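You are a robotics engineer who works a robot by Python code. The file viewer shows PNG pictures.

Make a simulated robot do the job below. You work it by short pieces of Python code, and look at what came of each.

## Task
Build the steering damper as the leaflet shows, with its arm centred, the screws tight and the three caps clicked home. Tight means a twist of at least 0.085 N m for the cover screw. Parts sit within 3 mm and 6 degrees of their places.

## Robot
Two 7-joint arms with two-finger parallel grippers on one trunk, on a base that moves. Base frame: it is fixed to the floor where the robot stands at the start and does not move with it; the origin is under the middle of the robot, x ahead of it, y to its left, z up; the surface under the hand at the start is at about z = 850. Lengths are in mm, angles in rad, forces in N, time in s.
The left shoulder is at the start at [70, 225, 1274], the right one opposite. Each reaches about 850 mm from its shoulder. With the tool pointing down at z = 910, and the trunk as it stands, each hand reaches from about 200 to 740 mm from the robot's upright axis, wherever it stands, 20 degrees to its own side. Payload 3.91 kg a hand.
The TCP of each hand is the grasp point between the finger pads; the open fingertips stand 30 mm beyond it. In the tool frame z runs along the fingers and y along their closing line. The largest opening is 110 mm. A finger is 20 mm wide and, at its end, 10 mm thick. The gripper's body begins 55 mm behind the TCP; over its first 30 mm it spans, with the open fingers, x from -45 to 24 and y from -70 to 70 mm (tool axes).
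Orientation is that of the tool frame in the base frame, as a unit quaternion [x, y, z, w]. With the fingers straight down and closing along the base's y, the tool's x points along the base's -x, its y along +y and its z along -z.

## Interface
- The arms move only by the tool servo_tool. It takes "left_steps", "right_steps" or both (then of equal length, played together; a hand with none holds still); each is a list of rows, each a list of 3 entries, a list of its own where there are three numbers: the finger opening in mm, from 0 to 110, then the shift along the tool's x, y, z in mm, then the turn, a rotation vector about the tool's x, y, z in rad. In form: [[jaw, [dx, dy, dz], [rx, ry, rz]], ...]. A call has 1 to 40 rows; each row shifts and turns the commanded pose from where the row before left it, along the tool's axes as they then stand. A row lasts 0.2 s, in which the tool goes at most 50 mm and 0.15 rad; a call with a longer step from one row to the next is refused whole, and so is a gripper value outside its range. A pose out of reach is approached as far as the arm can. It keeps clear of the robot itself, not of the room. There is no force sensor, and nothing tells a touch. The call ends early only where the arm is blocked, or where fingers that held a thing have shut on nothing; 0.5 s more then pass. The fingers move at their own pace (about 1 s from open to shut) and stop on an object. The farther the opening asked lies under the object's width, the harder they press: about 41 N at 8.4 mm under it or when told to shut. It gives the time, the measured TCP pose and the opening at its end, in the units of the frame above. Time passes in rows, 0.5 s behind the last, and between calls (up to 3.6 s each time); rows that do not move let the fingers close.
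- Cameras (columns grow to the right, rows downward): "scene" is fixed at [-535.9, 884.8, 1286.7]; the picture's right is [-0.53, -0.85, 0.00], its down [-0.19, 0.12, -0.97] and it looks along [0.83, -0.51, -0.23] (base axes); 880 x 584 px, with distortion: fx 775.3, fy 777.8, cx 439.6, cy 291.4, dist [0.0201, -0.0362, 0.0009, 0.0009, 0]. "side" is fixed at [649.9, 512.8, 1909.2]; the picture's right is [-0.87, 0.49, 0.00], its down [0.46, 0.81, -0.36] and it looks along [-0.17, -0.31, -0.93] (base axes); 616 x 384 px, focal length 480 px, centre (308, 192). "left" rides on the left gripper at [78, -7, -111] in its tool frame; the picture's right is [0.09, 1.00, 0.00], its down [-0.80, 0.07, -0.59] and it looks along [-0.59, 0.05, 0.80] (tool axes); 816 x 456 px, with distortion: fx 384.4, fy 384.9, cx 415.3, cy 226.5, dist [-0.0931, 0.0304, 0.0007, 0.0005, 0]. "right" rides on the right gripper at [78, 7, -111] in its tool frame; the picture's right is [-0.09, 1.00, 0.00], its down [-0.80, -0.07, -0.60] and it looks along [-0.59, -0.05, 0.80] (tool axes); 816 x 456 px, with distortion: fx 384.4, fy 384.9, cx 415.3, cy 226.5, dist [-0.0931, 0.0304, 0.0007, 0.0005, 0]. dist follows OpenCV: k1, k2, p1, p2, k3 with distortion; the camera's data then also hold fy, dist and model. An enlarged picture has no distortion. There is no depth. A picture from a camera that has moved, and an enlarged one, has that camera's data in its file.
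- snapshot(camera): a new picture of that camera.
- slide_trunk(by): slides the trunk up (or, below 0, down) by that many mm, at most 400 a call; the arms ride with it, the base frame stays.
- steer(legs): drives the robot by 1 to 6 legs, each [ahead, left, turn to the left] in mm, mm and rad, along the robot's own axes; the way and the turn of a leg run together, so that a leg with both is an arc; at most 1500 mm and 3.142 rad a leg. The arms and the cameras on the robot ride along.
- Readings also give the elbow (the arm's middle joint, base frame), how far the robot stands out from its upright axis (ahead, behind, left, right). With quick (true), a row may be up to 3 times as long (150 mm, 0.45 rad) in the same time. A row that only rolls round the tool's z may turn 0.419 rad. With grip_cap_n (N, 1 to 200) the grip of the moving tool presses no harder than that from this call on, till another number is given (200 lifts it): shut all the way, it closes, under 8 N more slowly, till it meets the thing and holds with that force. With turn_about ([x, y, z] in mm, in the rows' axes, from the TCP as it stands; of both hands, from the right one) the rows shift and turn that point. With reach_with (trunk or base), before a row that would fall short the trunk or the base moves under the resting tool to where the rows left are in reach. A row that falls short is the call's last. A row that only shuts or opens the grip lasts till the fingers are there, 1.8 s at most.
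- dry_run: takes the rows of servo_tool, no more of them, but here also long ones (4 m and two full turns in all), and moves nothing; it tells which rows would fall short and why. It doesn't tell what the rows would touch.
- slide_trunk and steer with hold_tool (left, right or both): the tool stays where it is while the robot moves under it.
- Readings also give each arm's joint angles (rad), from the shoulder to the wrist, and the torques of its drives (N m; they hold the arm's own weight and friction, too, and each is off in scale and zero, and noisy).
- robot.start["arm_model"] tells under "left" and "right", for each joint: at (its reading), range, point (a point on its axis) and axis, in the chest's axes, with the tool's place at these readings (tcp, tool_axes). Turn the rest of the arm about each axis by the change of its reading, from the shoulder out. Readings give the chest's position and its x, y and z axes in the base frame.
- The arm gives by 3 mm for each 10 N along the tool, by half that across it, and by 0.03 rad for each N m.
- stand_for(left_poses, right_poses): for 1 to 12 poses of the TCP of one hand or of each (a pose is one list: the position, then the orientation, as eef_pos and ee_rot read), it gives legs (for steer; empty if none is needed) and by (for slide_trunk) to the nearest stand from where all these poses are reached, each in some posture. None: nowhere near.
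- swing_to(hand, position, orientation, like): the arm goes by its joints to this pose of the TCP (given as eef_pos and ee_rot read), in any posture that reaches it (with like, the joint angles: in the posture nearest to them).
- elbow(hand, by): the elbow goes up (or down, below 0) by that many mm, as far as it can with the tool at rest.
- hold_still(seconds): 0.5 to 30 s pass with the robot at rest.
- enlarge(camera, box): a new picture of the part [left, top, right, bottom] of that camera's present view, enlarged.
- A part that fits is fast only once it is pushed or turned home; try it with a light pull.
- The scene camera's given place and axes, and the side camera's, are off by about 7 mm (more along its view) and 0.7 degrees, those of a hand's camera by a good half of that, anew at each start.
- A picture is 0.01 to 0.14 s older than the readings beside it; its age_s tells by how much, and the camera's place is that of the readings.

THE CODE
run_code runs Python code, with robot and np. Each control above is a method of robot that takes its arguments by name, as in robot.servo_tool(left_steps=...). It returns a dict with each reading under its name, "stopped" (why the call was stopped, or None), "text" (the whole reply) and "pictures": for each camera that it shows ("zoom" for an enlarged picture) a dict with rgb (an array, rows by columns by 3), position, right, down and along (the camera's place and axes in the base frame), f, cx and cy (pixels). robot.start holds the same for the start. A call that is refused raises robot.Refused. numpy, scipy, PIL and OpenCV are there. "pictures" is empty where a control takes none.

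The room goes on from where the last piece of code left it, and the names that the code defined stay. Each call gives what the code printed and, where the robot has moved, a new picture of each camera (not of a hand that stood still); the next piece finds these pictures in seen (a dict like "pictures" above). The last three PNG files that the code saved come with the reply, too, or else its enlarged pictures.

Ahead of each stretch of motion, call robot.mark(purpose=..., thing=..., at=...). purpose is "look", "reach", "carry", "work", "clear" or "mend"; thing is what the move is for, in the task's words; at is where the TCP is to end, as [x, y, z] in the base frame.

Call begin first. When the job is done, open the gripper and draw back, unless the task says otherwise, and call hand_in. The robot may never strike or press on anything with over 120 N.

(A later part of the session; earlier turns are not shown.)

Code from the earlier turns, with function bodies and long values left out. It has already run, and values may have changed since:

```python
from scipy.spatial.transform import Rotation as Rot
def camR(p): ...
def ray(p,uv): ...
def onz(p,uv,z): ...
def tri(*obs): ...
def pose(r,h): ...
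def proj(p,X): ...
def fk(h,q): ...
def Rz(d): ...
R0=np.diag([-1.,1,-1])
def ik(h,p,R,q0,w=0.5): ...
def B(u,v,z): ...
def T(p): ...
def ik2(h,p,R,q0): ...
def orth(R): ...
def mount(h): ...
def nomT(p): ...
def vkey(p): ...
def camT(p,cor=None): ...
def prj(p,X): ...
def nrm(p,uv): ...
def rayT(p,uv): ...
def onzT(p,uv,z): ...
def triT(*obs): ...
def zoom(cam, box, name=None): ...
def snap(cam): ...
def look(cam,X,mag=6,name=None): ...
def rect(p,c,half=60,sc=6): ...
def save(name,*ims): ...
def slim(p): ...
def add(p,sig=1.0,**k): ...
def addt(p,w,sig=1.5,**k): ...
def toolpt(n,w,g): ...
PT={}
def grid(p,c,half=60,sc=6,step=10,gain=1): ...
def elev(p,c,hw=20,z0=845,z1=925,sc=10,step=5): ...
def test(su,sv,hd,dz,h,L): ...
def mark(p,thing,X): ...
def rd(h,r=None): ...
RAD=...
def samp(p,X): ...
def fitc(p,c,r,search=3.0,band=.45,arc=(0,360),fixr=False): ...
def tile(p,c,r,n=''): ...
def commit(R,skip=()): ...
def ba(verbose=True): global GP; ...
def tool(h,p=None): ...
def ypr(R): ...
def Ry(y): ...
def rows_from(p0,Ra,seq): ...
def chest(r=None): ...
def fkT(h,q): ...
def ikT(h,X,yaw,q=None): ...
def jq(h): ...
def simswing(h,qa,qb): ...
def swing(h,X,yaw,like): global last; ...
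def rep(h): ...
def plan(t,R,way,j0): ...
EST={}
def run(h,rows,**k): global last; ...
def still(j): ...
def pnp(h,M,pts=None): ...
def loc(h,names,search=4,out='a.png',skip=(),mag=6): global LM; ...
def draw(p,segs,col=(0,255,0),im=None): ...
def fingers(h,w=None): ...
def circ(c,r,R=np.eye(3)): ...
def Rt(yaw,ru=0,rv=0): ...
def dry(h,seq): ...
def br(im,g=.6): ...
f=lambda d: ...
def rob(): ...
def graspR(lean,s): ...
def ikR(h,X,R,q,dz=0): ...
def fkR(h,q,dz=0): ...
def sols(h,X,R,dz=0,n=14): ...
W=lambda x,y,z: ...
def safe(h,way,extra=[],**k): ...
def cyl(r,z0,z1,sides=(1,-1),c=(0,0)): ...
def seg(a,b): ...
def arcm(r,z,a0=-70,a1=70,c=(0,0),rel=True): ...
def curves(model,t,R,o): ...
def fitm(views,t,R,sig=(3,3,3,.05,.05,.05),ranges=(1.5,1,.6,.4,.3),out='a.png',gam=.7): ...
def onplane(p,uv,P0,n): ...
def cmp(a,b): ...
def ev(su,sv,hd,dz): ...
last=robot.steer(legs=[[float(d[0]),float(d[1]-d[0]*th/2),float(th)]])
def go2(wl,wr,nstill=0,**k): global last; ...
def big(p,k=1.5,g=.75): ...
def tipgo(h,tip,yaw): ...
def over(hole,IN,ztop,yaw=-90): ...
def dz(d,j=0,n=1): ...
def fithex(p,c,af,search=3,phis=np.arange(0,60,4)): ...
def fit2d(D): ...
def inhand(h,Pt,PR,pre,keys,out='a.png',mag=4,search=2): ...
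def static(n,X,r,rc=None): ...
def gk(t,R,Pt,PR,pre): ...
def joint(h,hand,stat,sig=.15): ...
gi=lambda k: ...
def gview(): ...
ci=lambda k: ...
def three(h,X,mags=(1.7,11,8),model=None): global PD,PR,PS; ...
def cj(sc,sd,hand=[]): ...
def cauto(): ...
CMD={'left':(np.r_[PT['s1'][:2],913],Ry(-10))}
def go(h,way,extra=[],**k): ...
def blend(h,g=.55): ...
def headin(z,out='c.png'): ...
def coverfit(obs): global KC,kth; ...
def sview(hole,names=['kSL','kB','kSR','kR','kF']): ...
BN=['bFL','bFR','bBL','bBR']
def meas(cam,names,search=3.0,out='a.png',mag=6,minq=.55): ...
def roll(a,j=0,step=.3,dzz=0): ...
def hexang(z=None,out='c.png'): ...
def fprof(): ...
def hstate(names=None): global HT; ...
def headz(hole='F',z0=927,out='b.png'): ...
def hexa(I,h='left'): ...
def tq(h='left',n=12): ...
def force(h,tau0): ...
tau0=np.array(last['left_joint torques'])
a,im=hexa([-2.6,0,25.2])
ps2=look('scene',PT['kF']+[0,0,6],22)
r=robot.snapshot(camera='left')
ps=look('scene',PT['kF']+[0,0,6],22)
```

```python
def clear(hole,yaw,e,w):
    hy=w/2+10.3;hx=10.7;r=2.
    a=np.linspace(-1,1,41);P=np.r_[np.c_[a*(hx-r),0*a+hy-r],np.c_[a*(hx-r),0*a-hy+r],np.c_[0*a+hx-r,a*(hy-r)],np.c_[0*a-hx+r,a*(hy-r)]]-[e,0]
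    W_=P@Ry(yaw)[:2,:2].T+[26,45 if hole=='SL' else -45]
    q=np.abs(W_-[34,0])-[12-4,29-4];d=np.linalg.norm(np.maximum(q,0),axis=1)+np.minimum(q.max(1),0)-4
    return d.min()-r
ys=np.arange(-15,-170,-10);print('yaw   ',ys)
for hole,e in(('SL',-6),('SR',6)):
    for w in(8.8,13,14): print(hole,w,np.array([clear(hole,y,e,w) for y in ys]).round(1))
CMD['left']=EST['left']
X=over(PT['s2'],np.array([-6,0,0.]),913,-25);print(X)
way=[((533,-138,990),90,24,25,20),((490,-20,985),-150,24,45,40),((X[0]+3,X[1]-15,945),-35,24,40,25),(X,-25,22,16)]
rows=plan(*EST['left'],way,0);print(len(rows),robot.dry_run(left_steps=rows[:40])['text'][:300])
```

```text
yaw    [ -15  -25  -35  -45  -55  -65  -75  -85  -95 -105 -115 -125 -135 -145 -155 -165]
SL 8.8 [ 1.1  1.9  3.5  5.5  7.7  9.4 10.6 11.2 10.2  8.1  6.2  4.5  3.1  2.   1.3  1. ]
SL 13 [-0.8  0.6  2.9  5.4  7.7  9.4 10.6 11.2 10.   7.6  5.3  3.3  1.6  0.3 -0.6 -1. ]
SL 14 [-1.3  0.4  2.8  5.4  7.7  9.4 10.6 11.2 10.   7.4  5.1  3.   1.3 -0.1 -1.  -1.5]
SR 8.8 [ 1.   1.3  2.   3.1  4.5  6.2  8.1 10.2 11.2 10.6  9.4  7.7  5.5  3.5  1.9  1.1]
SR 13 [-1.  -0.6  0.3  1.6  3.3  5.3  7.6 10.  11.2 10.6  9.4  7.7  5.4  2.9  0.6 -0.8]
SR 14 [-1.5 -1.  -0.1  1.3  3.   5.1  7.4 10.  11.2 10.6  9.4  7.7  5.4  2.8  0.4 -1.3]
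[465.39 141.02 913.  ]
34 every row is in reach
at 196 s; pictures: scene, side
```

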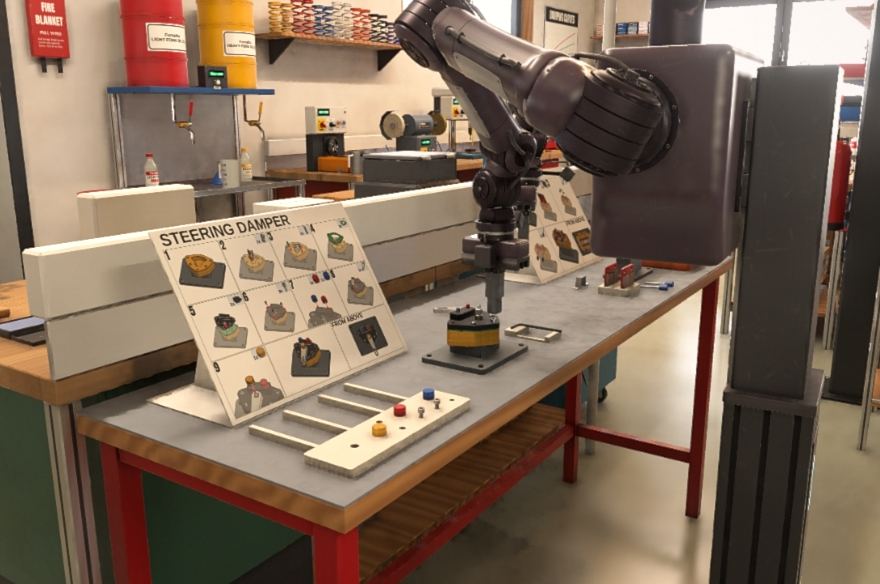

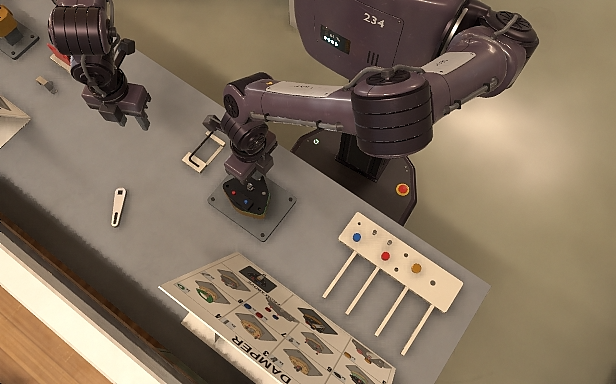

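```python
way=[((533,-138,990),98,12,25,20),((495,-20,980),-155,22,45,40),((X[0]+3,X[1]-15,942),-41,22,40,25),(X,-25,22,16)]
mark('reach','second cover screw',np.r_[X[:2],902.2])
safe('left',way,still(22)*2)
loc('left',['red','blue','gold','s2','s3'],search=5,mag=5,out='a.png')
t,R=EST['left'];print('s2 in tool',R.T@(PT['s2']-t))
```

```text
t=202.8 stopped None left [466.2  144.33 911.9 ] [-25.36   0.15  -0.06] w 22.2 q [ 1.69  0.95 -2.1   2.31 -1.19 -0.23  2.34] tau [8.4, -0.37, 4.09, 2.7, 0.02, 0.02, -0.11] chest z 1269.8
red [-0.07 -1.93] r8.01 q0.73 | blue [-0.08 -1.67] r7.98 q0.53 | gold [-0.25 -2.52] r8.94 q0.80 | s2 [ 0.02 -1.68] r4.41 q0.90 | s3 [-0.12 -1.8 ] r4.39 q0.96 | 
pnp res mm 0.052 max 0.09
off from expected [ 0.91  2.23 -0.28] [ 0.    0.16 -0.36]
TOOL left [466.3  143.25 912.72] [-25.36   0.16   0.  ] tip [466.22 143.25 882.72]
s2 in tool [-6.23 -2.33 35.58]
at 203 s; pictures: scene, left, side, a.png
```

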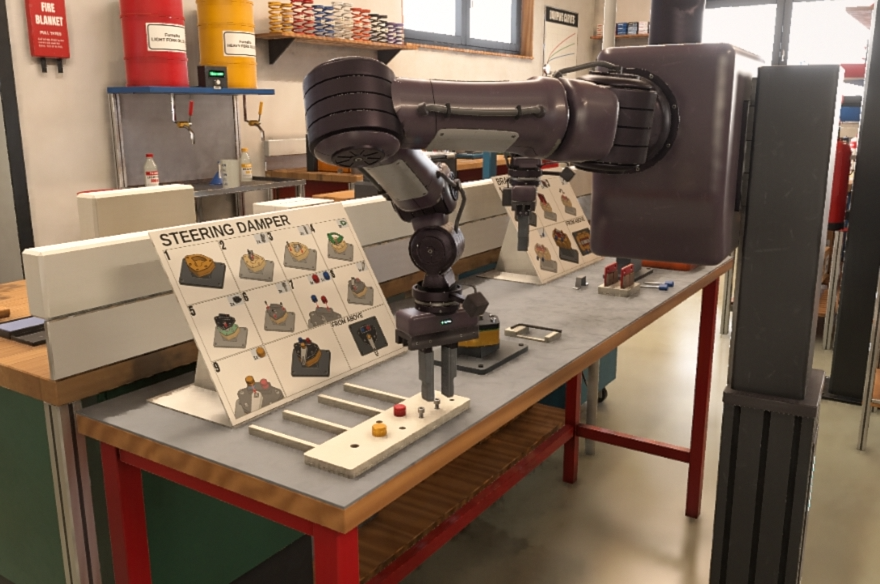

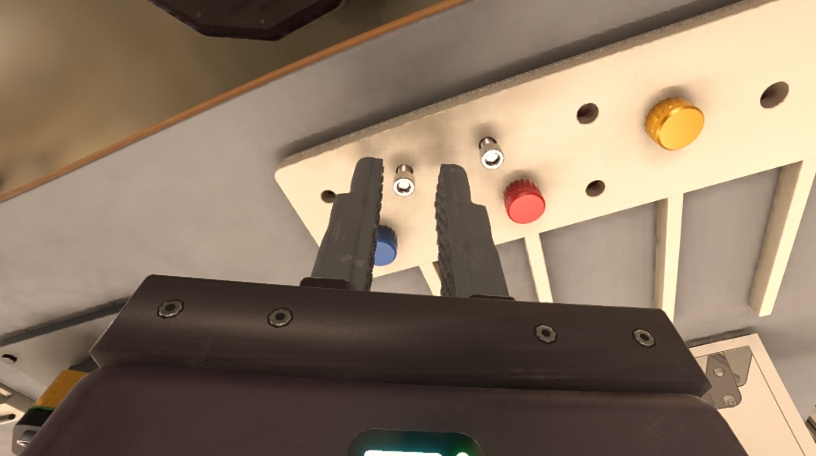

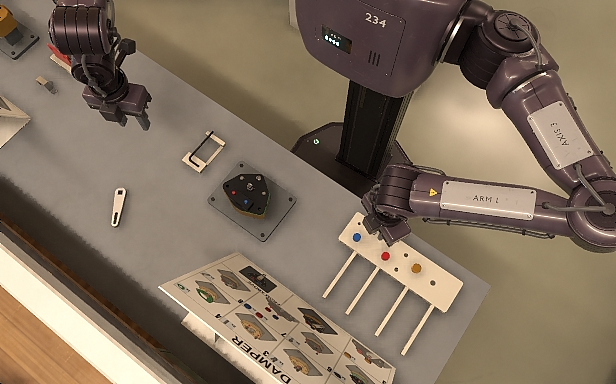

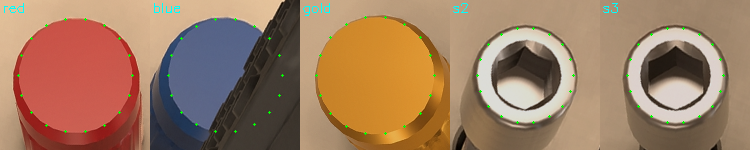

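```python
blend('left',.7)
X=over(PT['s2'],np.array([-5.6,0,0.]),902.2,-25)
safe('left',[(X,-25,18,4)],still(18)+still(0))
SIN=headin(25.1) if False else None
t,R=tool('left');Xh=t+R@[-5.6,0,25.1];pl=look('left',Xh,7);c,r,q=fitc(pl,Xh,4.41,2.0);print('head in tool',R.T@(c-t),r,q);save('c.png',draw(big(pl,1),[circ(c,r)]))
loc('left',['red','gold','s3'],search=4,mag=5,out='a.png');t,R=EST['left'];print('s2 in tool',R.T@(PT['s2']-t))
```

```text
t=204.3 stopped None left [467.61 140.7  903.8 ] [-25.59  -0.25   0.26] w 8.6 q [ 1.66  0.93 -2.11  2.3  -1.18 -0.27  2.35] tau [8.23, -0.56, 4.01, 2.9, -0.05, 0.01, -0.07] chest z 1269.8
head in tool [-4.79 -0.1  25.1 ] 4.353422559590712 0.9
red [-0.4   0.12] r8.01 q0.77 | gold [-0.51 -0.07] r8.96 q0.80 | s3 [-0.56  0.23] r4.41 q0.93 | 
pnp res mm 0.055 max 0.1
off from expected [-0.41 -0.05  1.96] [ 0.24 -0.15 -0.49]
TOOL left [465.35 140.8  904.16] [-25.49  -0.15   0.24] tip [465.43 140.93 874.16]
s2 in tool [-5.93  0.13 27.04]
at 204 s; pictures: scene, left, side, c.png, a.png
```

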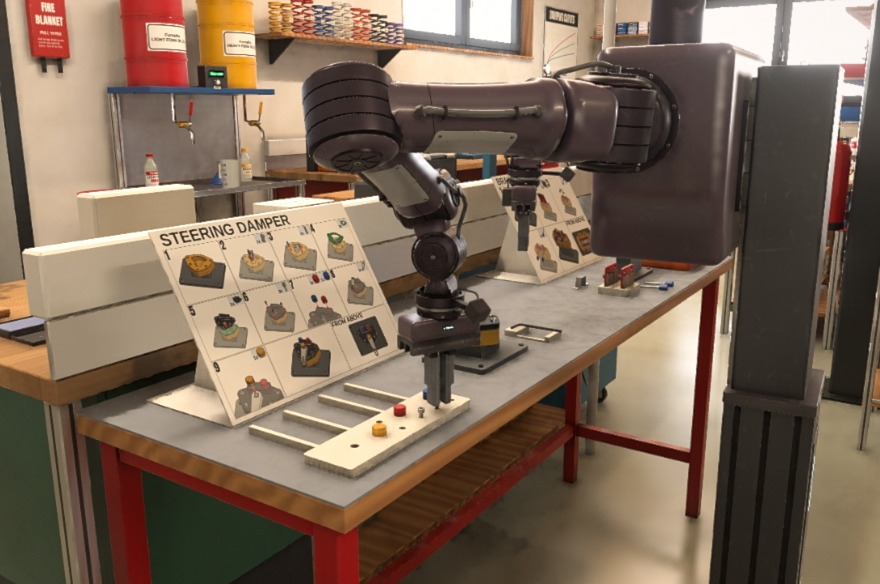

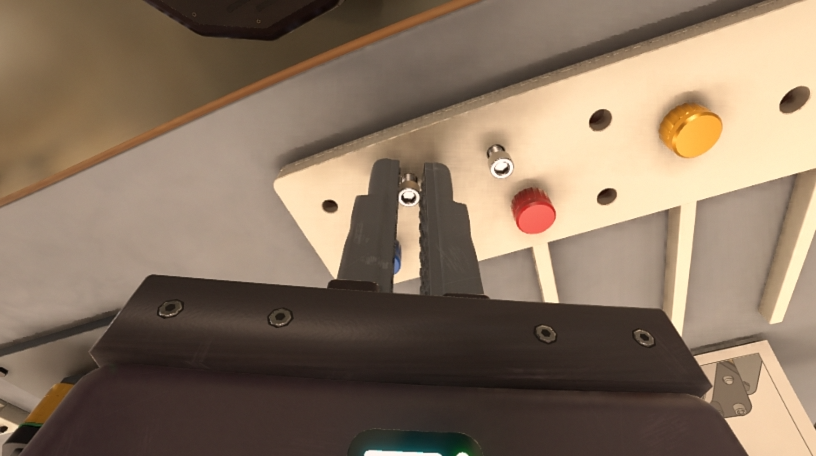

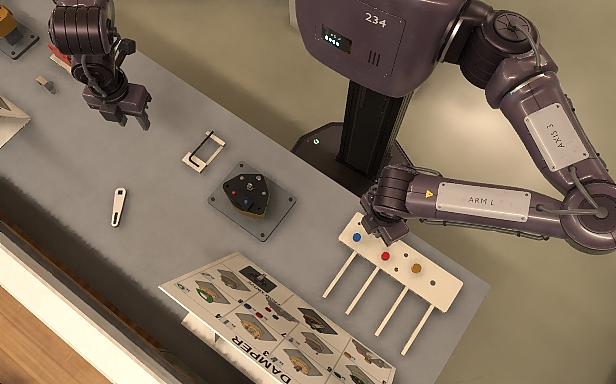

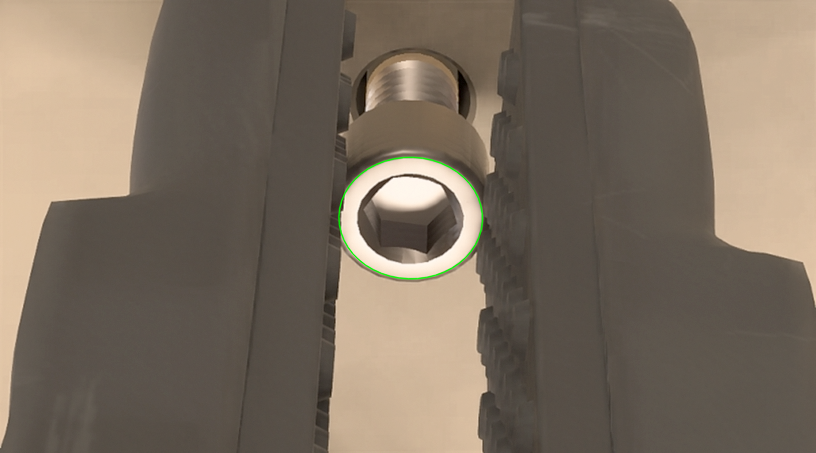

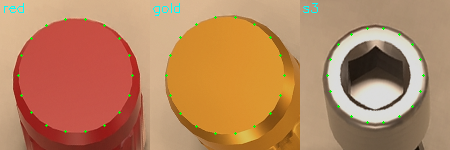

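```python
mark('reach','second cover screw',X)
run('left',still(13)+dz(1.6,13)+still(13)*2+still(0))
loc('left',['red','gold','s3'],search=4,mag=5,out='a.png');t,R=EST['left'];I=R.T@(PT['s2']-t);print('s2 in tool',I)
def headin(z,out='c.png',x=0):
    t,R=tool('left');X=t+R@[x,0,z];pl=look('left',X,7);c,r,q=fitc(pl,X,4.41,1.8);I=R.T@(c-t);print('head in tool',I,'r %.2f q %.2f'%(r,q))
    if out: save(out,draw(big(pl,1),[circ(c,r)]))
    return I
SIN=headin(I[2],x=I[0])
```

```text
t=206.3 stopped None left [467.21 140.33 901.7 ] [-25.59  -0.15   0.31] w 8.7 q [ 1.66  0.93 -2.11  2.29 -1.18 -0.27  2.35] tau [7.78, -0.84, 3.72, 2.99, 0.05, 0.01, 0.03] chest z 1269.8
red [-1.16 -0.41] r7.98 q0.78 | gold [-1.2  -0.86] r8.93 q0.80 | s3 [-1.24 -0.24] r4.40 q0.94 | 
pnp res mm 0.063 max 0.11
off from expected [ 0.75 -0.23 -1.47] [ 0.01  0.04 -0.04]
TOOL left [466.1  140.58 902.7 ] [-25.53  -0.11   0.25] tip [466.16 140.71 872.7 ]
s2 in tool [-5.18  0.03 25.57]
head in tool [-5.16 -0.02 25.57] r 4.41 q 0.93
at 206 s; pictures: scene, side, a.png, c.png
```

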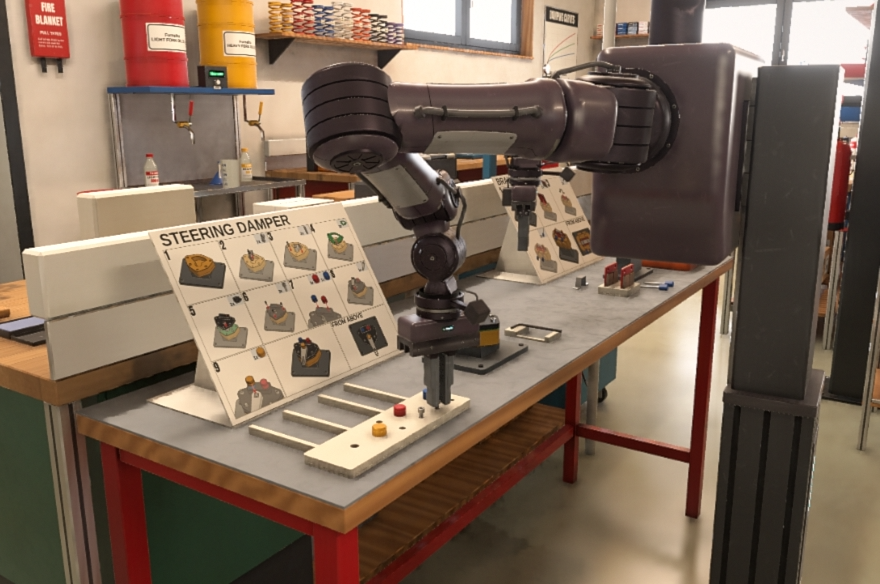

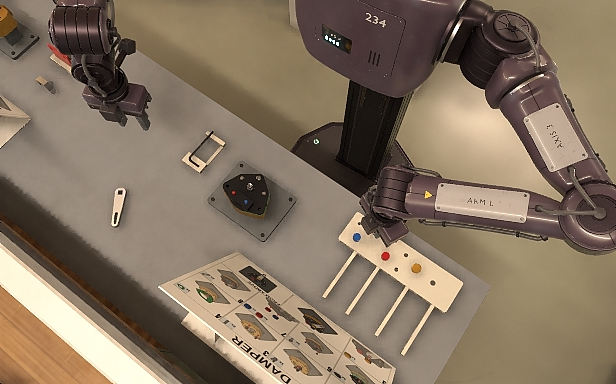

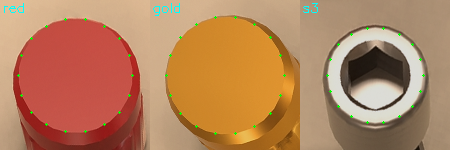

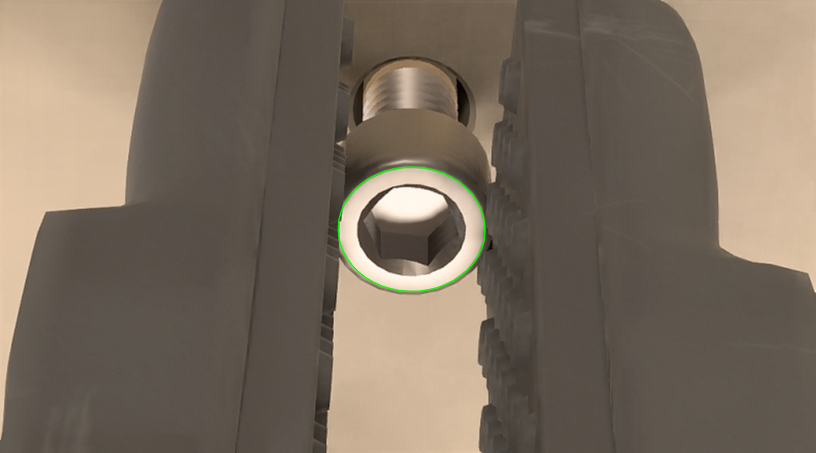

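```python
t,R=EST['left'];CMD['left']=EST['left']
Xh=over(PT['hSL'],SIN,945.3,-30)
mark('carry','second cover screw',over(PT['hSL'],SIN,929.7,-30))
way=[(t+[0,0,14],R,0,7),(t+[8,-20,42],-26,0,25,20),((545,-20,982),-29,0,40,30),(Xh+[-2,4,13],-30,0,28,10),(Xh,-30,0,7)]
safe('left',way,still(0)*2)
loc('left',BN,search=5,mag=5,out='a.png')
SIN=headin(SIN[2],x=SIN[0],out=None)
t,R=EST['left'];top=t+R@SIN;print('top - housing hole',top-PT['hSL'])
M=meas('left',['kSL','kSR','kB','kR'],2,'c.png',6)
ps=look('scene',PT['kSL']+[0,0,8],22);pl=big(look('left',PT['kSL']+[0,0,8],6),1,.6)
save('b.png',*[draw(p,curves([cyl(3,-21,-6),arcm(4.41,0,0,350)],top,R@R0,camT(p)[0])+[circ(np.r_[PT['hSL'][:2],919.6],3.75)]) for p in(ps,pl)])
```

```text
t=209.6 stopped None left [589.71 -87.42 969.9 ] [-29.6   -0.25  -0.26] w 8.7 q [ 1.78  0.08 -1.9   1.67 -1.23  0.17  2.56] tau [11.78, 1.35, 5.6, -1.69, -0.01, -0.03, -0.05] chest z 1268.5
bFR [1.1 0. ] r4.34 q0.96 | bBL [ 0.23 -1.03] r4.36 q0.96 | bBR [-2.07  2.15] r4.31 q0.41 | 
pnp res mm 0.005 max 0.01
off from expected [2.45 0.08 0.98] [-0.14 -0.24  0.27]
TOOL left [588.42 -88.58 971.84] [-29.73  -0.24  -0.14] tip [588.55 -88.65 941.84]
head in tool [-5.18 -0.06 25.57] r 4.41 q 0.79
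top - housing hole [ 2.57 -0.   37.94]
kSL [ 0.07 -0.47] r3.54 q0.61 | kSR [-0.78 -0.47] r3.69 q0.70 | kB [-1.22 -0.68] r2.71 q0.34 | kR [-0.43 -0.6 ] r2.55 q0.78 |
at 210 s; pictures: scene, left, side, a.png, c.png, b.png
```

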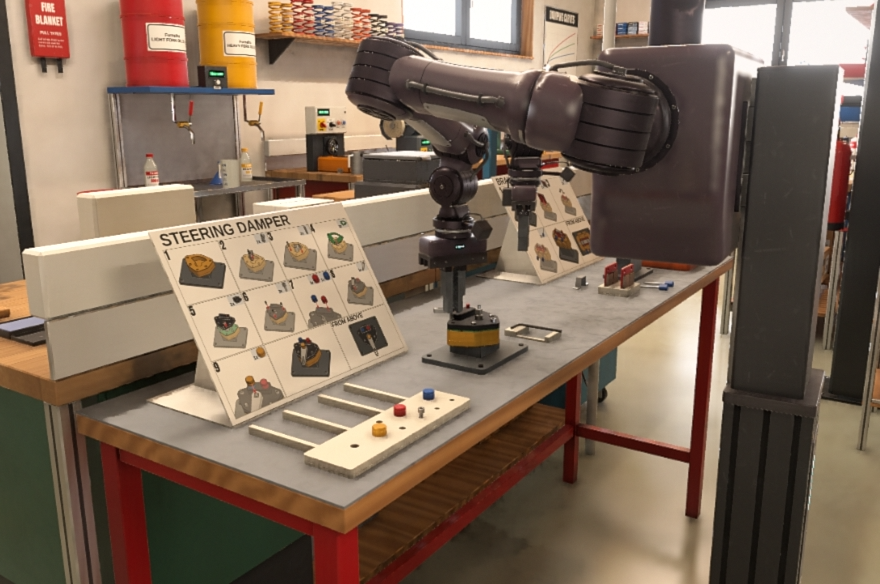

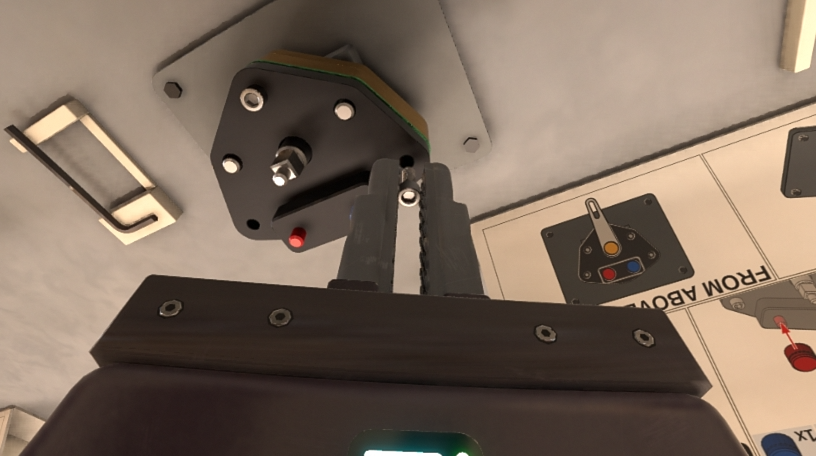

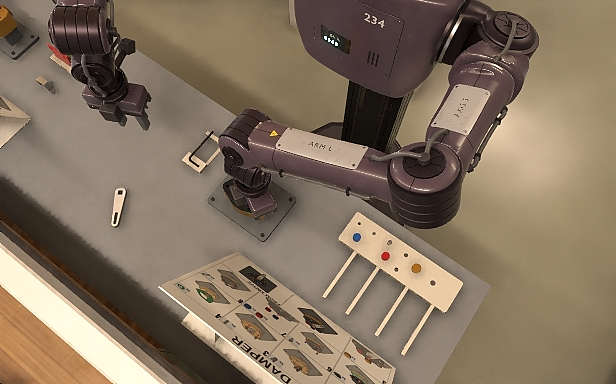

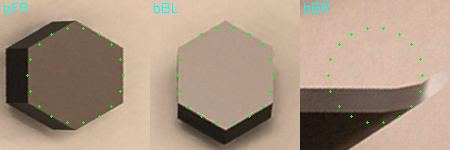

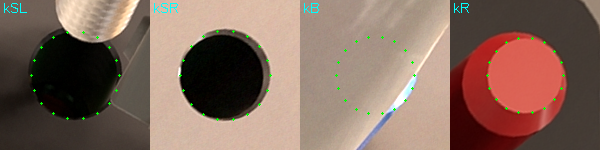

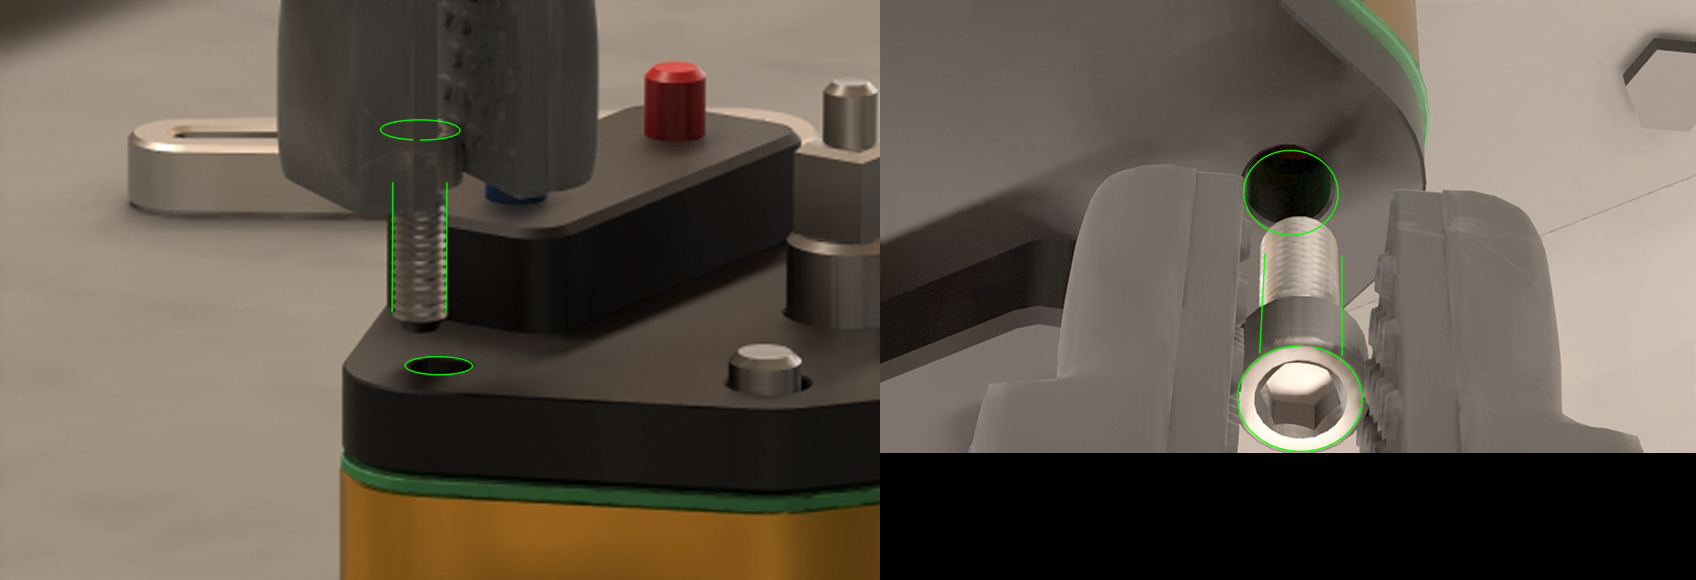

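```python
PT['sF']=np.r_[PT['hF'][:2],925.55];RAD['sF']=4.45
loc('left',['bFR','bBL','sF','pV'],search=2,mag=6,out='a.png')
M=meas('left',['kSL','kSR','kR'],2,'c.png',6)
Mr=None
try:
    e=EST['right'];loc('right',BN+['sF'],search=4,mag=6,out='b.png');Mr=meas('right',['kSR','kR','kB'],2.5,None,6)
except Exception as ex: print(ex)
obs=[(p,k[1:],uv) for k,(p,uv) in M.items()]
coverfit(obs)
for k in('F','SL','SR'): print(k,(PT['k'+k]-PT['h'+k]))
t,R=EST['left'];top=t+R@SIN;print('top - housing hole',top-PT['hSL'],'cover',top-PT['kSL'])
```

```text
bFR [-0.01  0.01] r4.37 q0.96 | bBL [-0.02  0.02] r4.39 q0.94 | sF [-0.37 -0.12] r4.65 q0.70 | pV [-0.36  0.05] r2.03 q0.92 | 
pnp res mm 0.052 max 0.12
off from expected [ 0.51 -0.02 -0.14] [ 0.01  0.2  -0.06]
TOOL left [588.94 -88.6  971.7 ] [-29.78  -0.04  -0.13] tip [588.96 -88.67 941.7 ]
kSL [ 0.34 -0.47] r3.56 q0.54 | kSR [-0.6  -0.37] r3.69 q0.69 | kR [-0.16 -0.48] r2.55 q0.79 | 
bFR [1.82 0.48] r4.37 q0.94 | bBL [-4.03  2.92] r4.27 q0.33 | bBR [1.91 0.78] r4.39 q0.85 | 
pnp res mm 0.009 max 0.01
off from expected [-1.34  1.87 -1.32] [-0.04 -0.15  0.05]
TOOL right [ 613.66 -398.13 1033.68] [25.05 -0.15 -0.04] tip [ 613.74 -398.15 1003.68]
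kSR [-0.51 -0.09] r3.74 q0.63 | kR [-0.24 -0.18] r2.52 q0.78 | kB [ 0.07 -0.28] r2.49 q0.91 | 
cover-HC [-0.72  0.47 11.43] -0.7008996382577958 res 0.0
F [-0.72  0.84 11.44]
SL [-0.16  0.14 11.44]
SR [-1.27  0.15 11.42]
top - housing hole [ 3.   -0.03 37.78] cover [ 3.16 -0.17 26.35]
at 210 s; pictures: a.png, c.png, b.png
```

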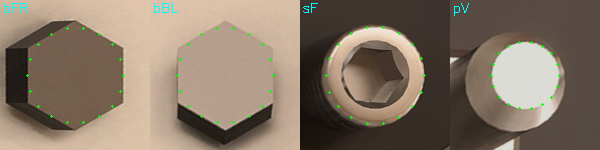

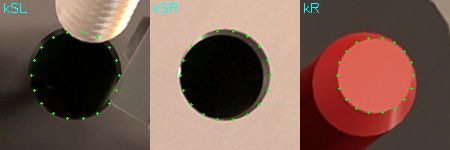

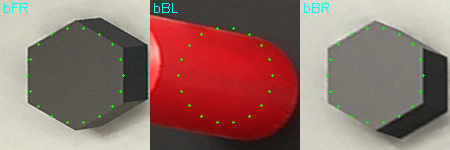

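```python
def sview(hole,names=['bFR','bBL','sF','pV']):
    loc('left',names,search=3,mag=6,out='a.png');t,R=EST['left'];top=t+R@SIN;tip=top+R[:,2]*22.4;print('top',top,'tip-cover hole',tip-PT['k'+hole],'top-housing hole',(top-PT['h'+hole])[:2])
    ps=look('scene',PT['k'+hole]+[0,0,8],22);pl=big(look('left',PT['k'+hole]+[0,0,8],6),1,.6)
    save('b.png',*[draw(p,curves([cyl(3,-21,-6),arcm(4.41,0,0,350)],top,R@R0,camT(p)[0])+[circ(PT['k'+hole],3.75)]) for p in(ps,pl)])
blend('left',.65)
tg=PT['hSL']+[-.1,.1,0]
safe('left',[(over(tg,SIN,943.6,-30),-30,0,1.6)],still(0)*2)
sview('SL')
```

```text
t=210.5 stopped None left [586.02 -86.58 967.9 ] [-29.6   -0.25  -0.26] w 8.7 q [ 1.77  0.08 -1.9   1.68 -1.23  0.16  2.57] tau [11.23, 0.96, 5.28, -2.03, 0.03, 0.05, -0.06] chest z 1268.5
bFR [-0.14 -0.3 ] r4.36 q0.96 | bBL [-0.39 -0.72] r4.37 q0.94 | sF [-0.34 -0.61] r4.54 q0.52 | pV [-0.68 -0.29] r2.02 q0.87 | 
pnp res mm 0.019 max 0.04
off from expected [-0.49  0.56  0.03] [-0.11 -0.1   0.23]
TOOL left [585.38 -87.96 969.19] [-29.77  -0.1   -0.11] tip [585.43 -88.02 939.19]
top [589.89 -90.63 943.64] tip-cover hole [-0.34  0.44  1.44] top-housing hole [-0.54  0.62]
at 211 s; pictures: scene, left, side, a.png, b.png
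```

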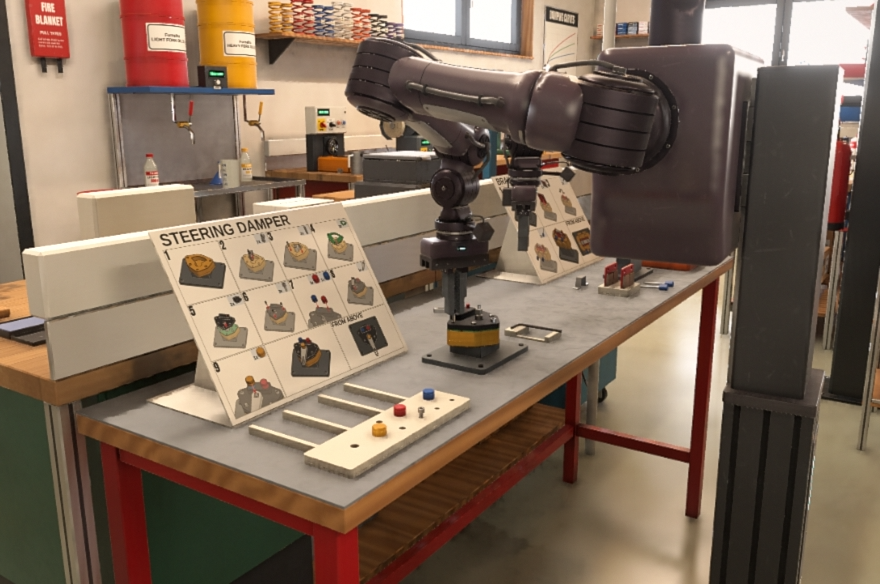

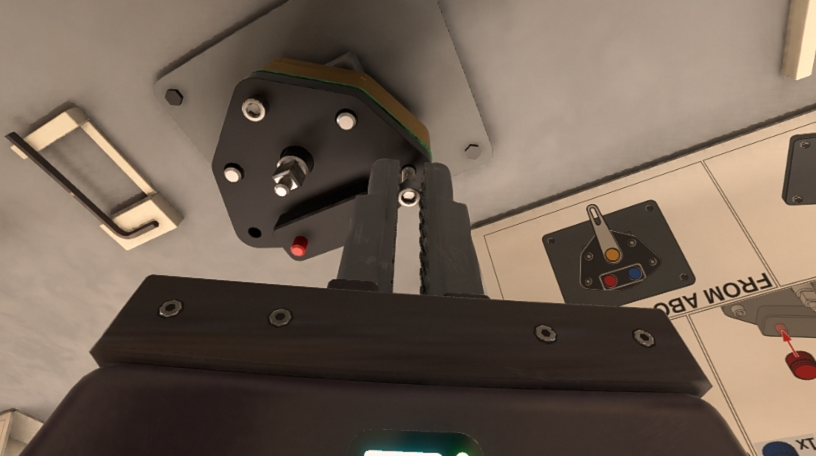

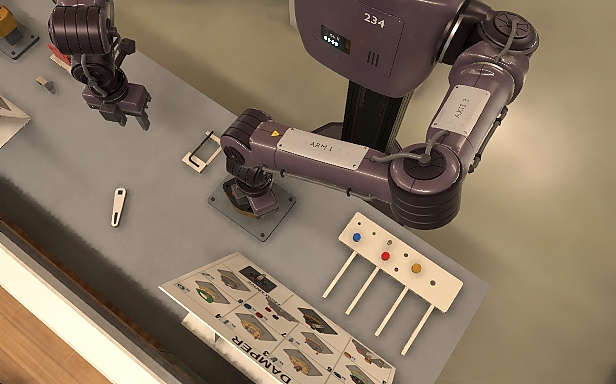

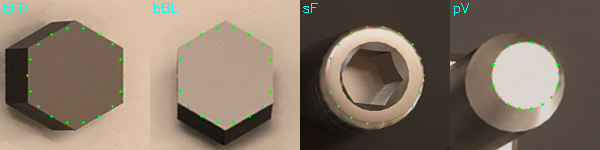

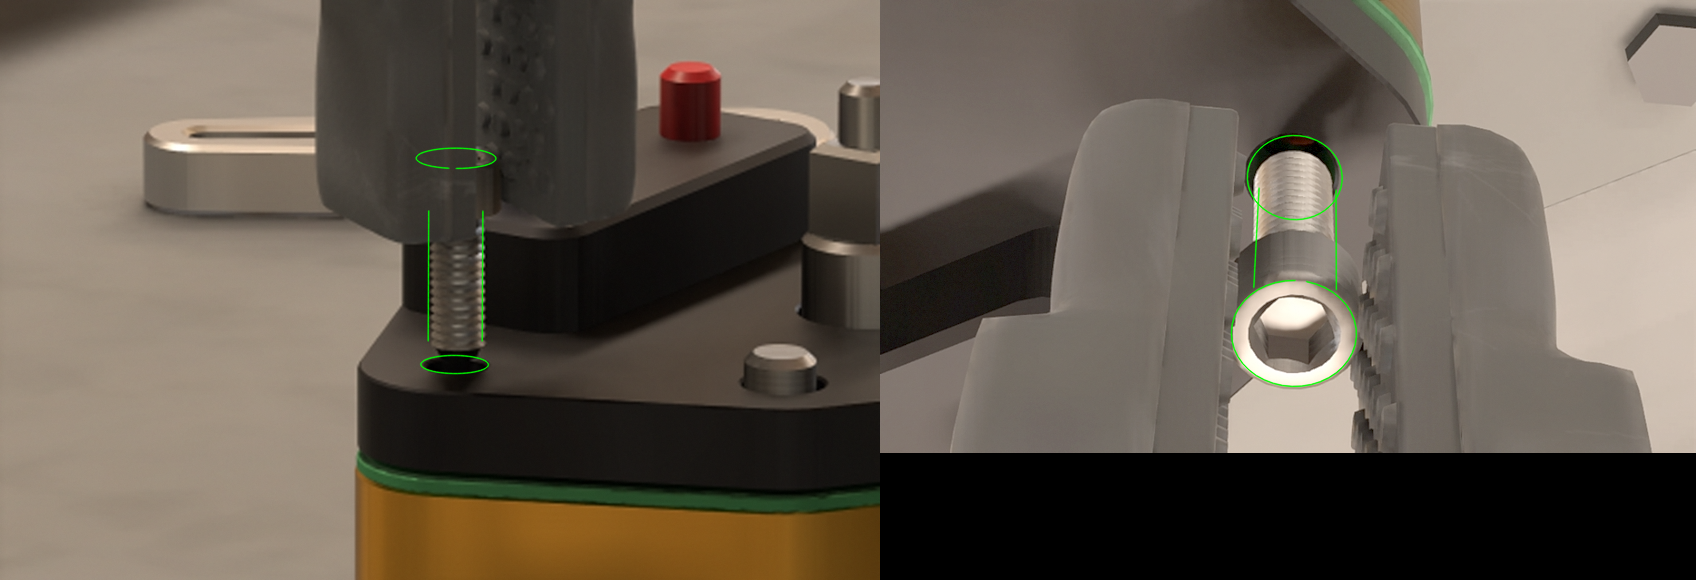

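```python
blend('left',.5)
safe('left',[(over(tg,SIN,940.6,-30),-30,0,1.5),(over(tg,SIN,928.7,-30),-30,0,3)],still(0)*2)
sview('SL');I=headin(SIN[2],x=SIN[0])
```

```text
t=212.4 stopped None left [587.13 -87.98 953.2 ] [-30.06  -0.25  -0.26] w 8.7 q [ 1.75  0.07 -1.92  1.66 -1.21  0.14  2.55] tau [11.5, 1.38, 4.64, -1.39, -0.6, -0.1, -0.02] chest z 1268.5
bFR [ 0.59 -1.32] r4.38 q0.96 | bBL [ 0.7  -1.09] r4.39 q0.96 | sF [ 0.35 -1.13] r4.65 q0.76 | pV [ 0.38 -0.96] r2.04 q0.94 | 
pnp res mm 0.047 max 0.09
off from expected [ 0.34 -0.15  0.58] [-0.17 -0.04 -0.29]
TOOL left [586.22 -88.67 954.85] [-30.29  -0.04  -0.17] tip [586.24 -88.76 924.85]
top [590.68 -91.41 929.29] tip-cover hole [  0.42  -0.36 -12.91] top-housing hole [ 0.25 -0.15]
head in tool [-5.2  -0.07 25.57] r 4.41 q 0.80
at 212 s; pictures: scene, left, side, a.png, b.png, c.png
```

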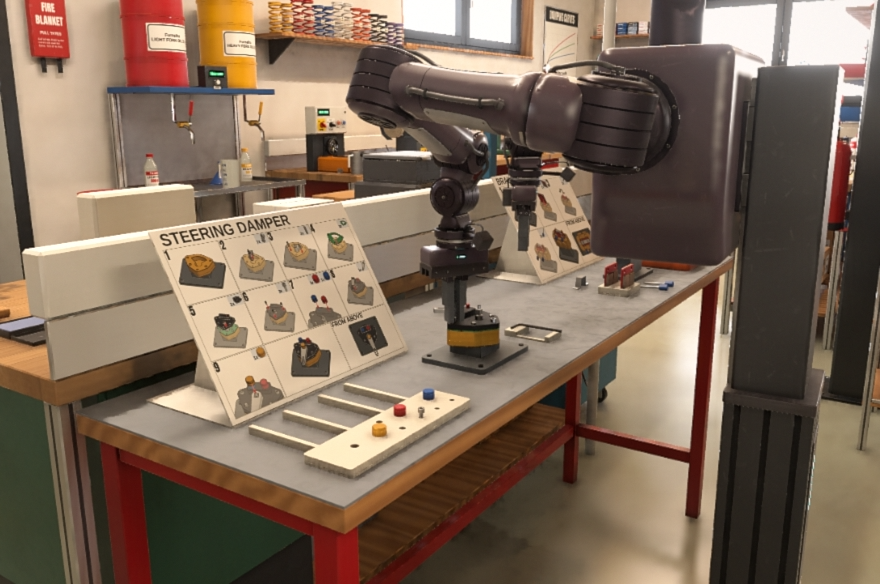

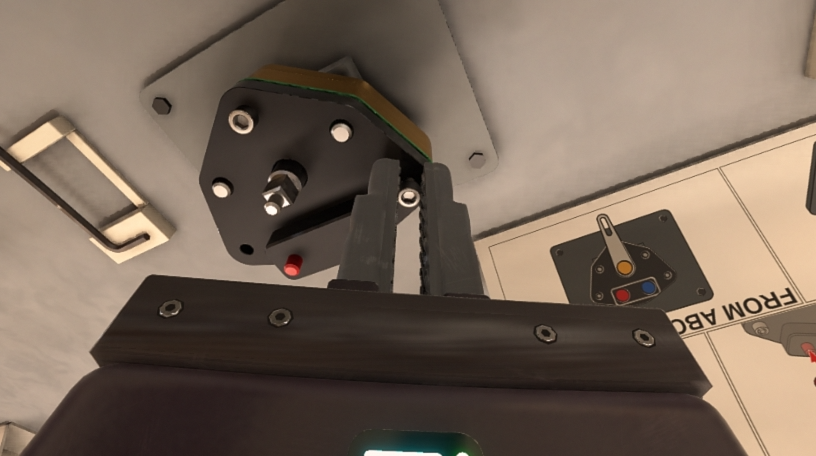

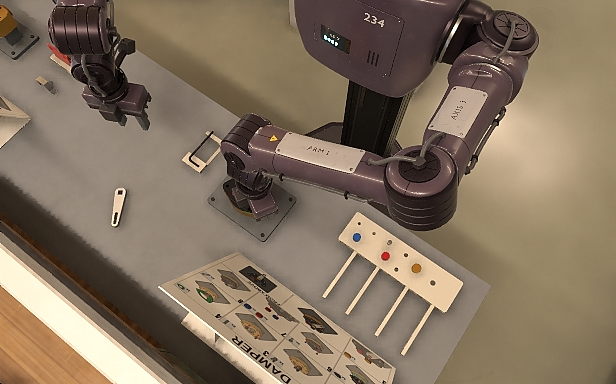

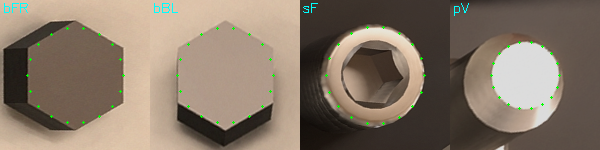

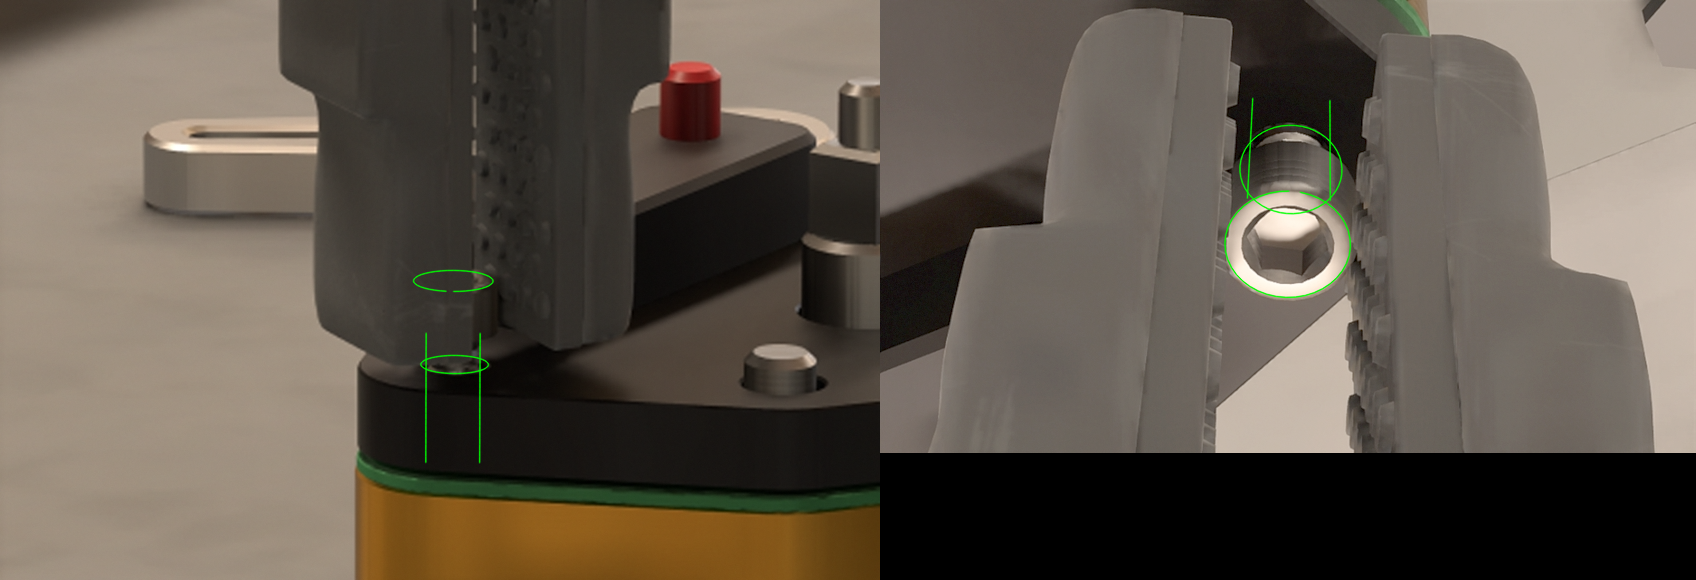

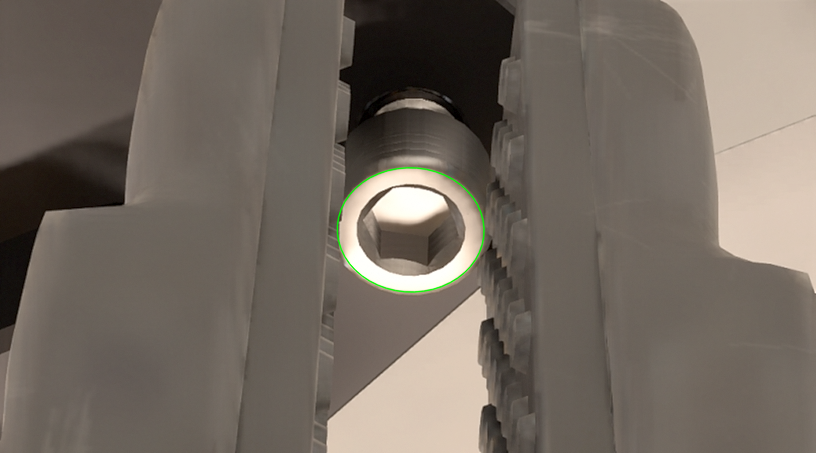

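```python
TA_=[-5.2,0,25.5]
mark('work','rear left cover screw',over(PT['hSL'],SIN,929,-135))
s=run('left',roll(1.83,0,.31,.8)+still(0),turn_about=TA_);TURN=1.83
FREE=[last['left_joint torques'][6]]
loc('left',BN+['sF','pV','kB','kR'],search=4,mag=5,out='a.png');P=headz('SL',929)
ps=look('scene',PT['kSL']+[0,0,8],22);save('c.png',br(ps['rgb'],.6))
```

```text
t=214.1 stopped None left [595.23 -86.23 953.9 ] [-134.85    0.56   -0.1 ] w 8.7 q [ 1.97 -0.04 -2.18  1.68 -0.9   0.34  0.85] tau [11.39, 2.62, 3.26, -5.03, -0.3, -0.63, -0.03] chest z 1266.9
bFL [ 0.26 -1.3 ] r4.36 q0.89 | bFR [4.03 1.59] r4.14 q0.31 | bBL [ 0.06 -1.28] r4.35 q0.63 | bBR [-0.14 -0.71] r4.36 q0.94 | sF [3.89 3.86] r4.44 q0.21 | pV [ 1.57 -0.3 ] r2.00 q0.37 | kB [2.54 2.01] r2.52 q0.40 | kR [-0.02 -0.73] r2.52 q0.76 | 
pnp res mm 0.06 max 0.09
off from expected [ 7.99  1.06 -0.25] [  -0.45    0.16 -104.46]
TOOL left [594.21 -87.6  954.6 ] [-134.76    0.57   -0.12] tip [593.91 -87.66 924.6 ]
head top on axis [590.36 -91.19 929.49] lateral miss [-0.07  0.07] r 4.57 q 0.67 in tool [-5.05 -0.07 25.16]
at 214 s; pictures: scene, left, side, a.png, b.png, c.png
```

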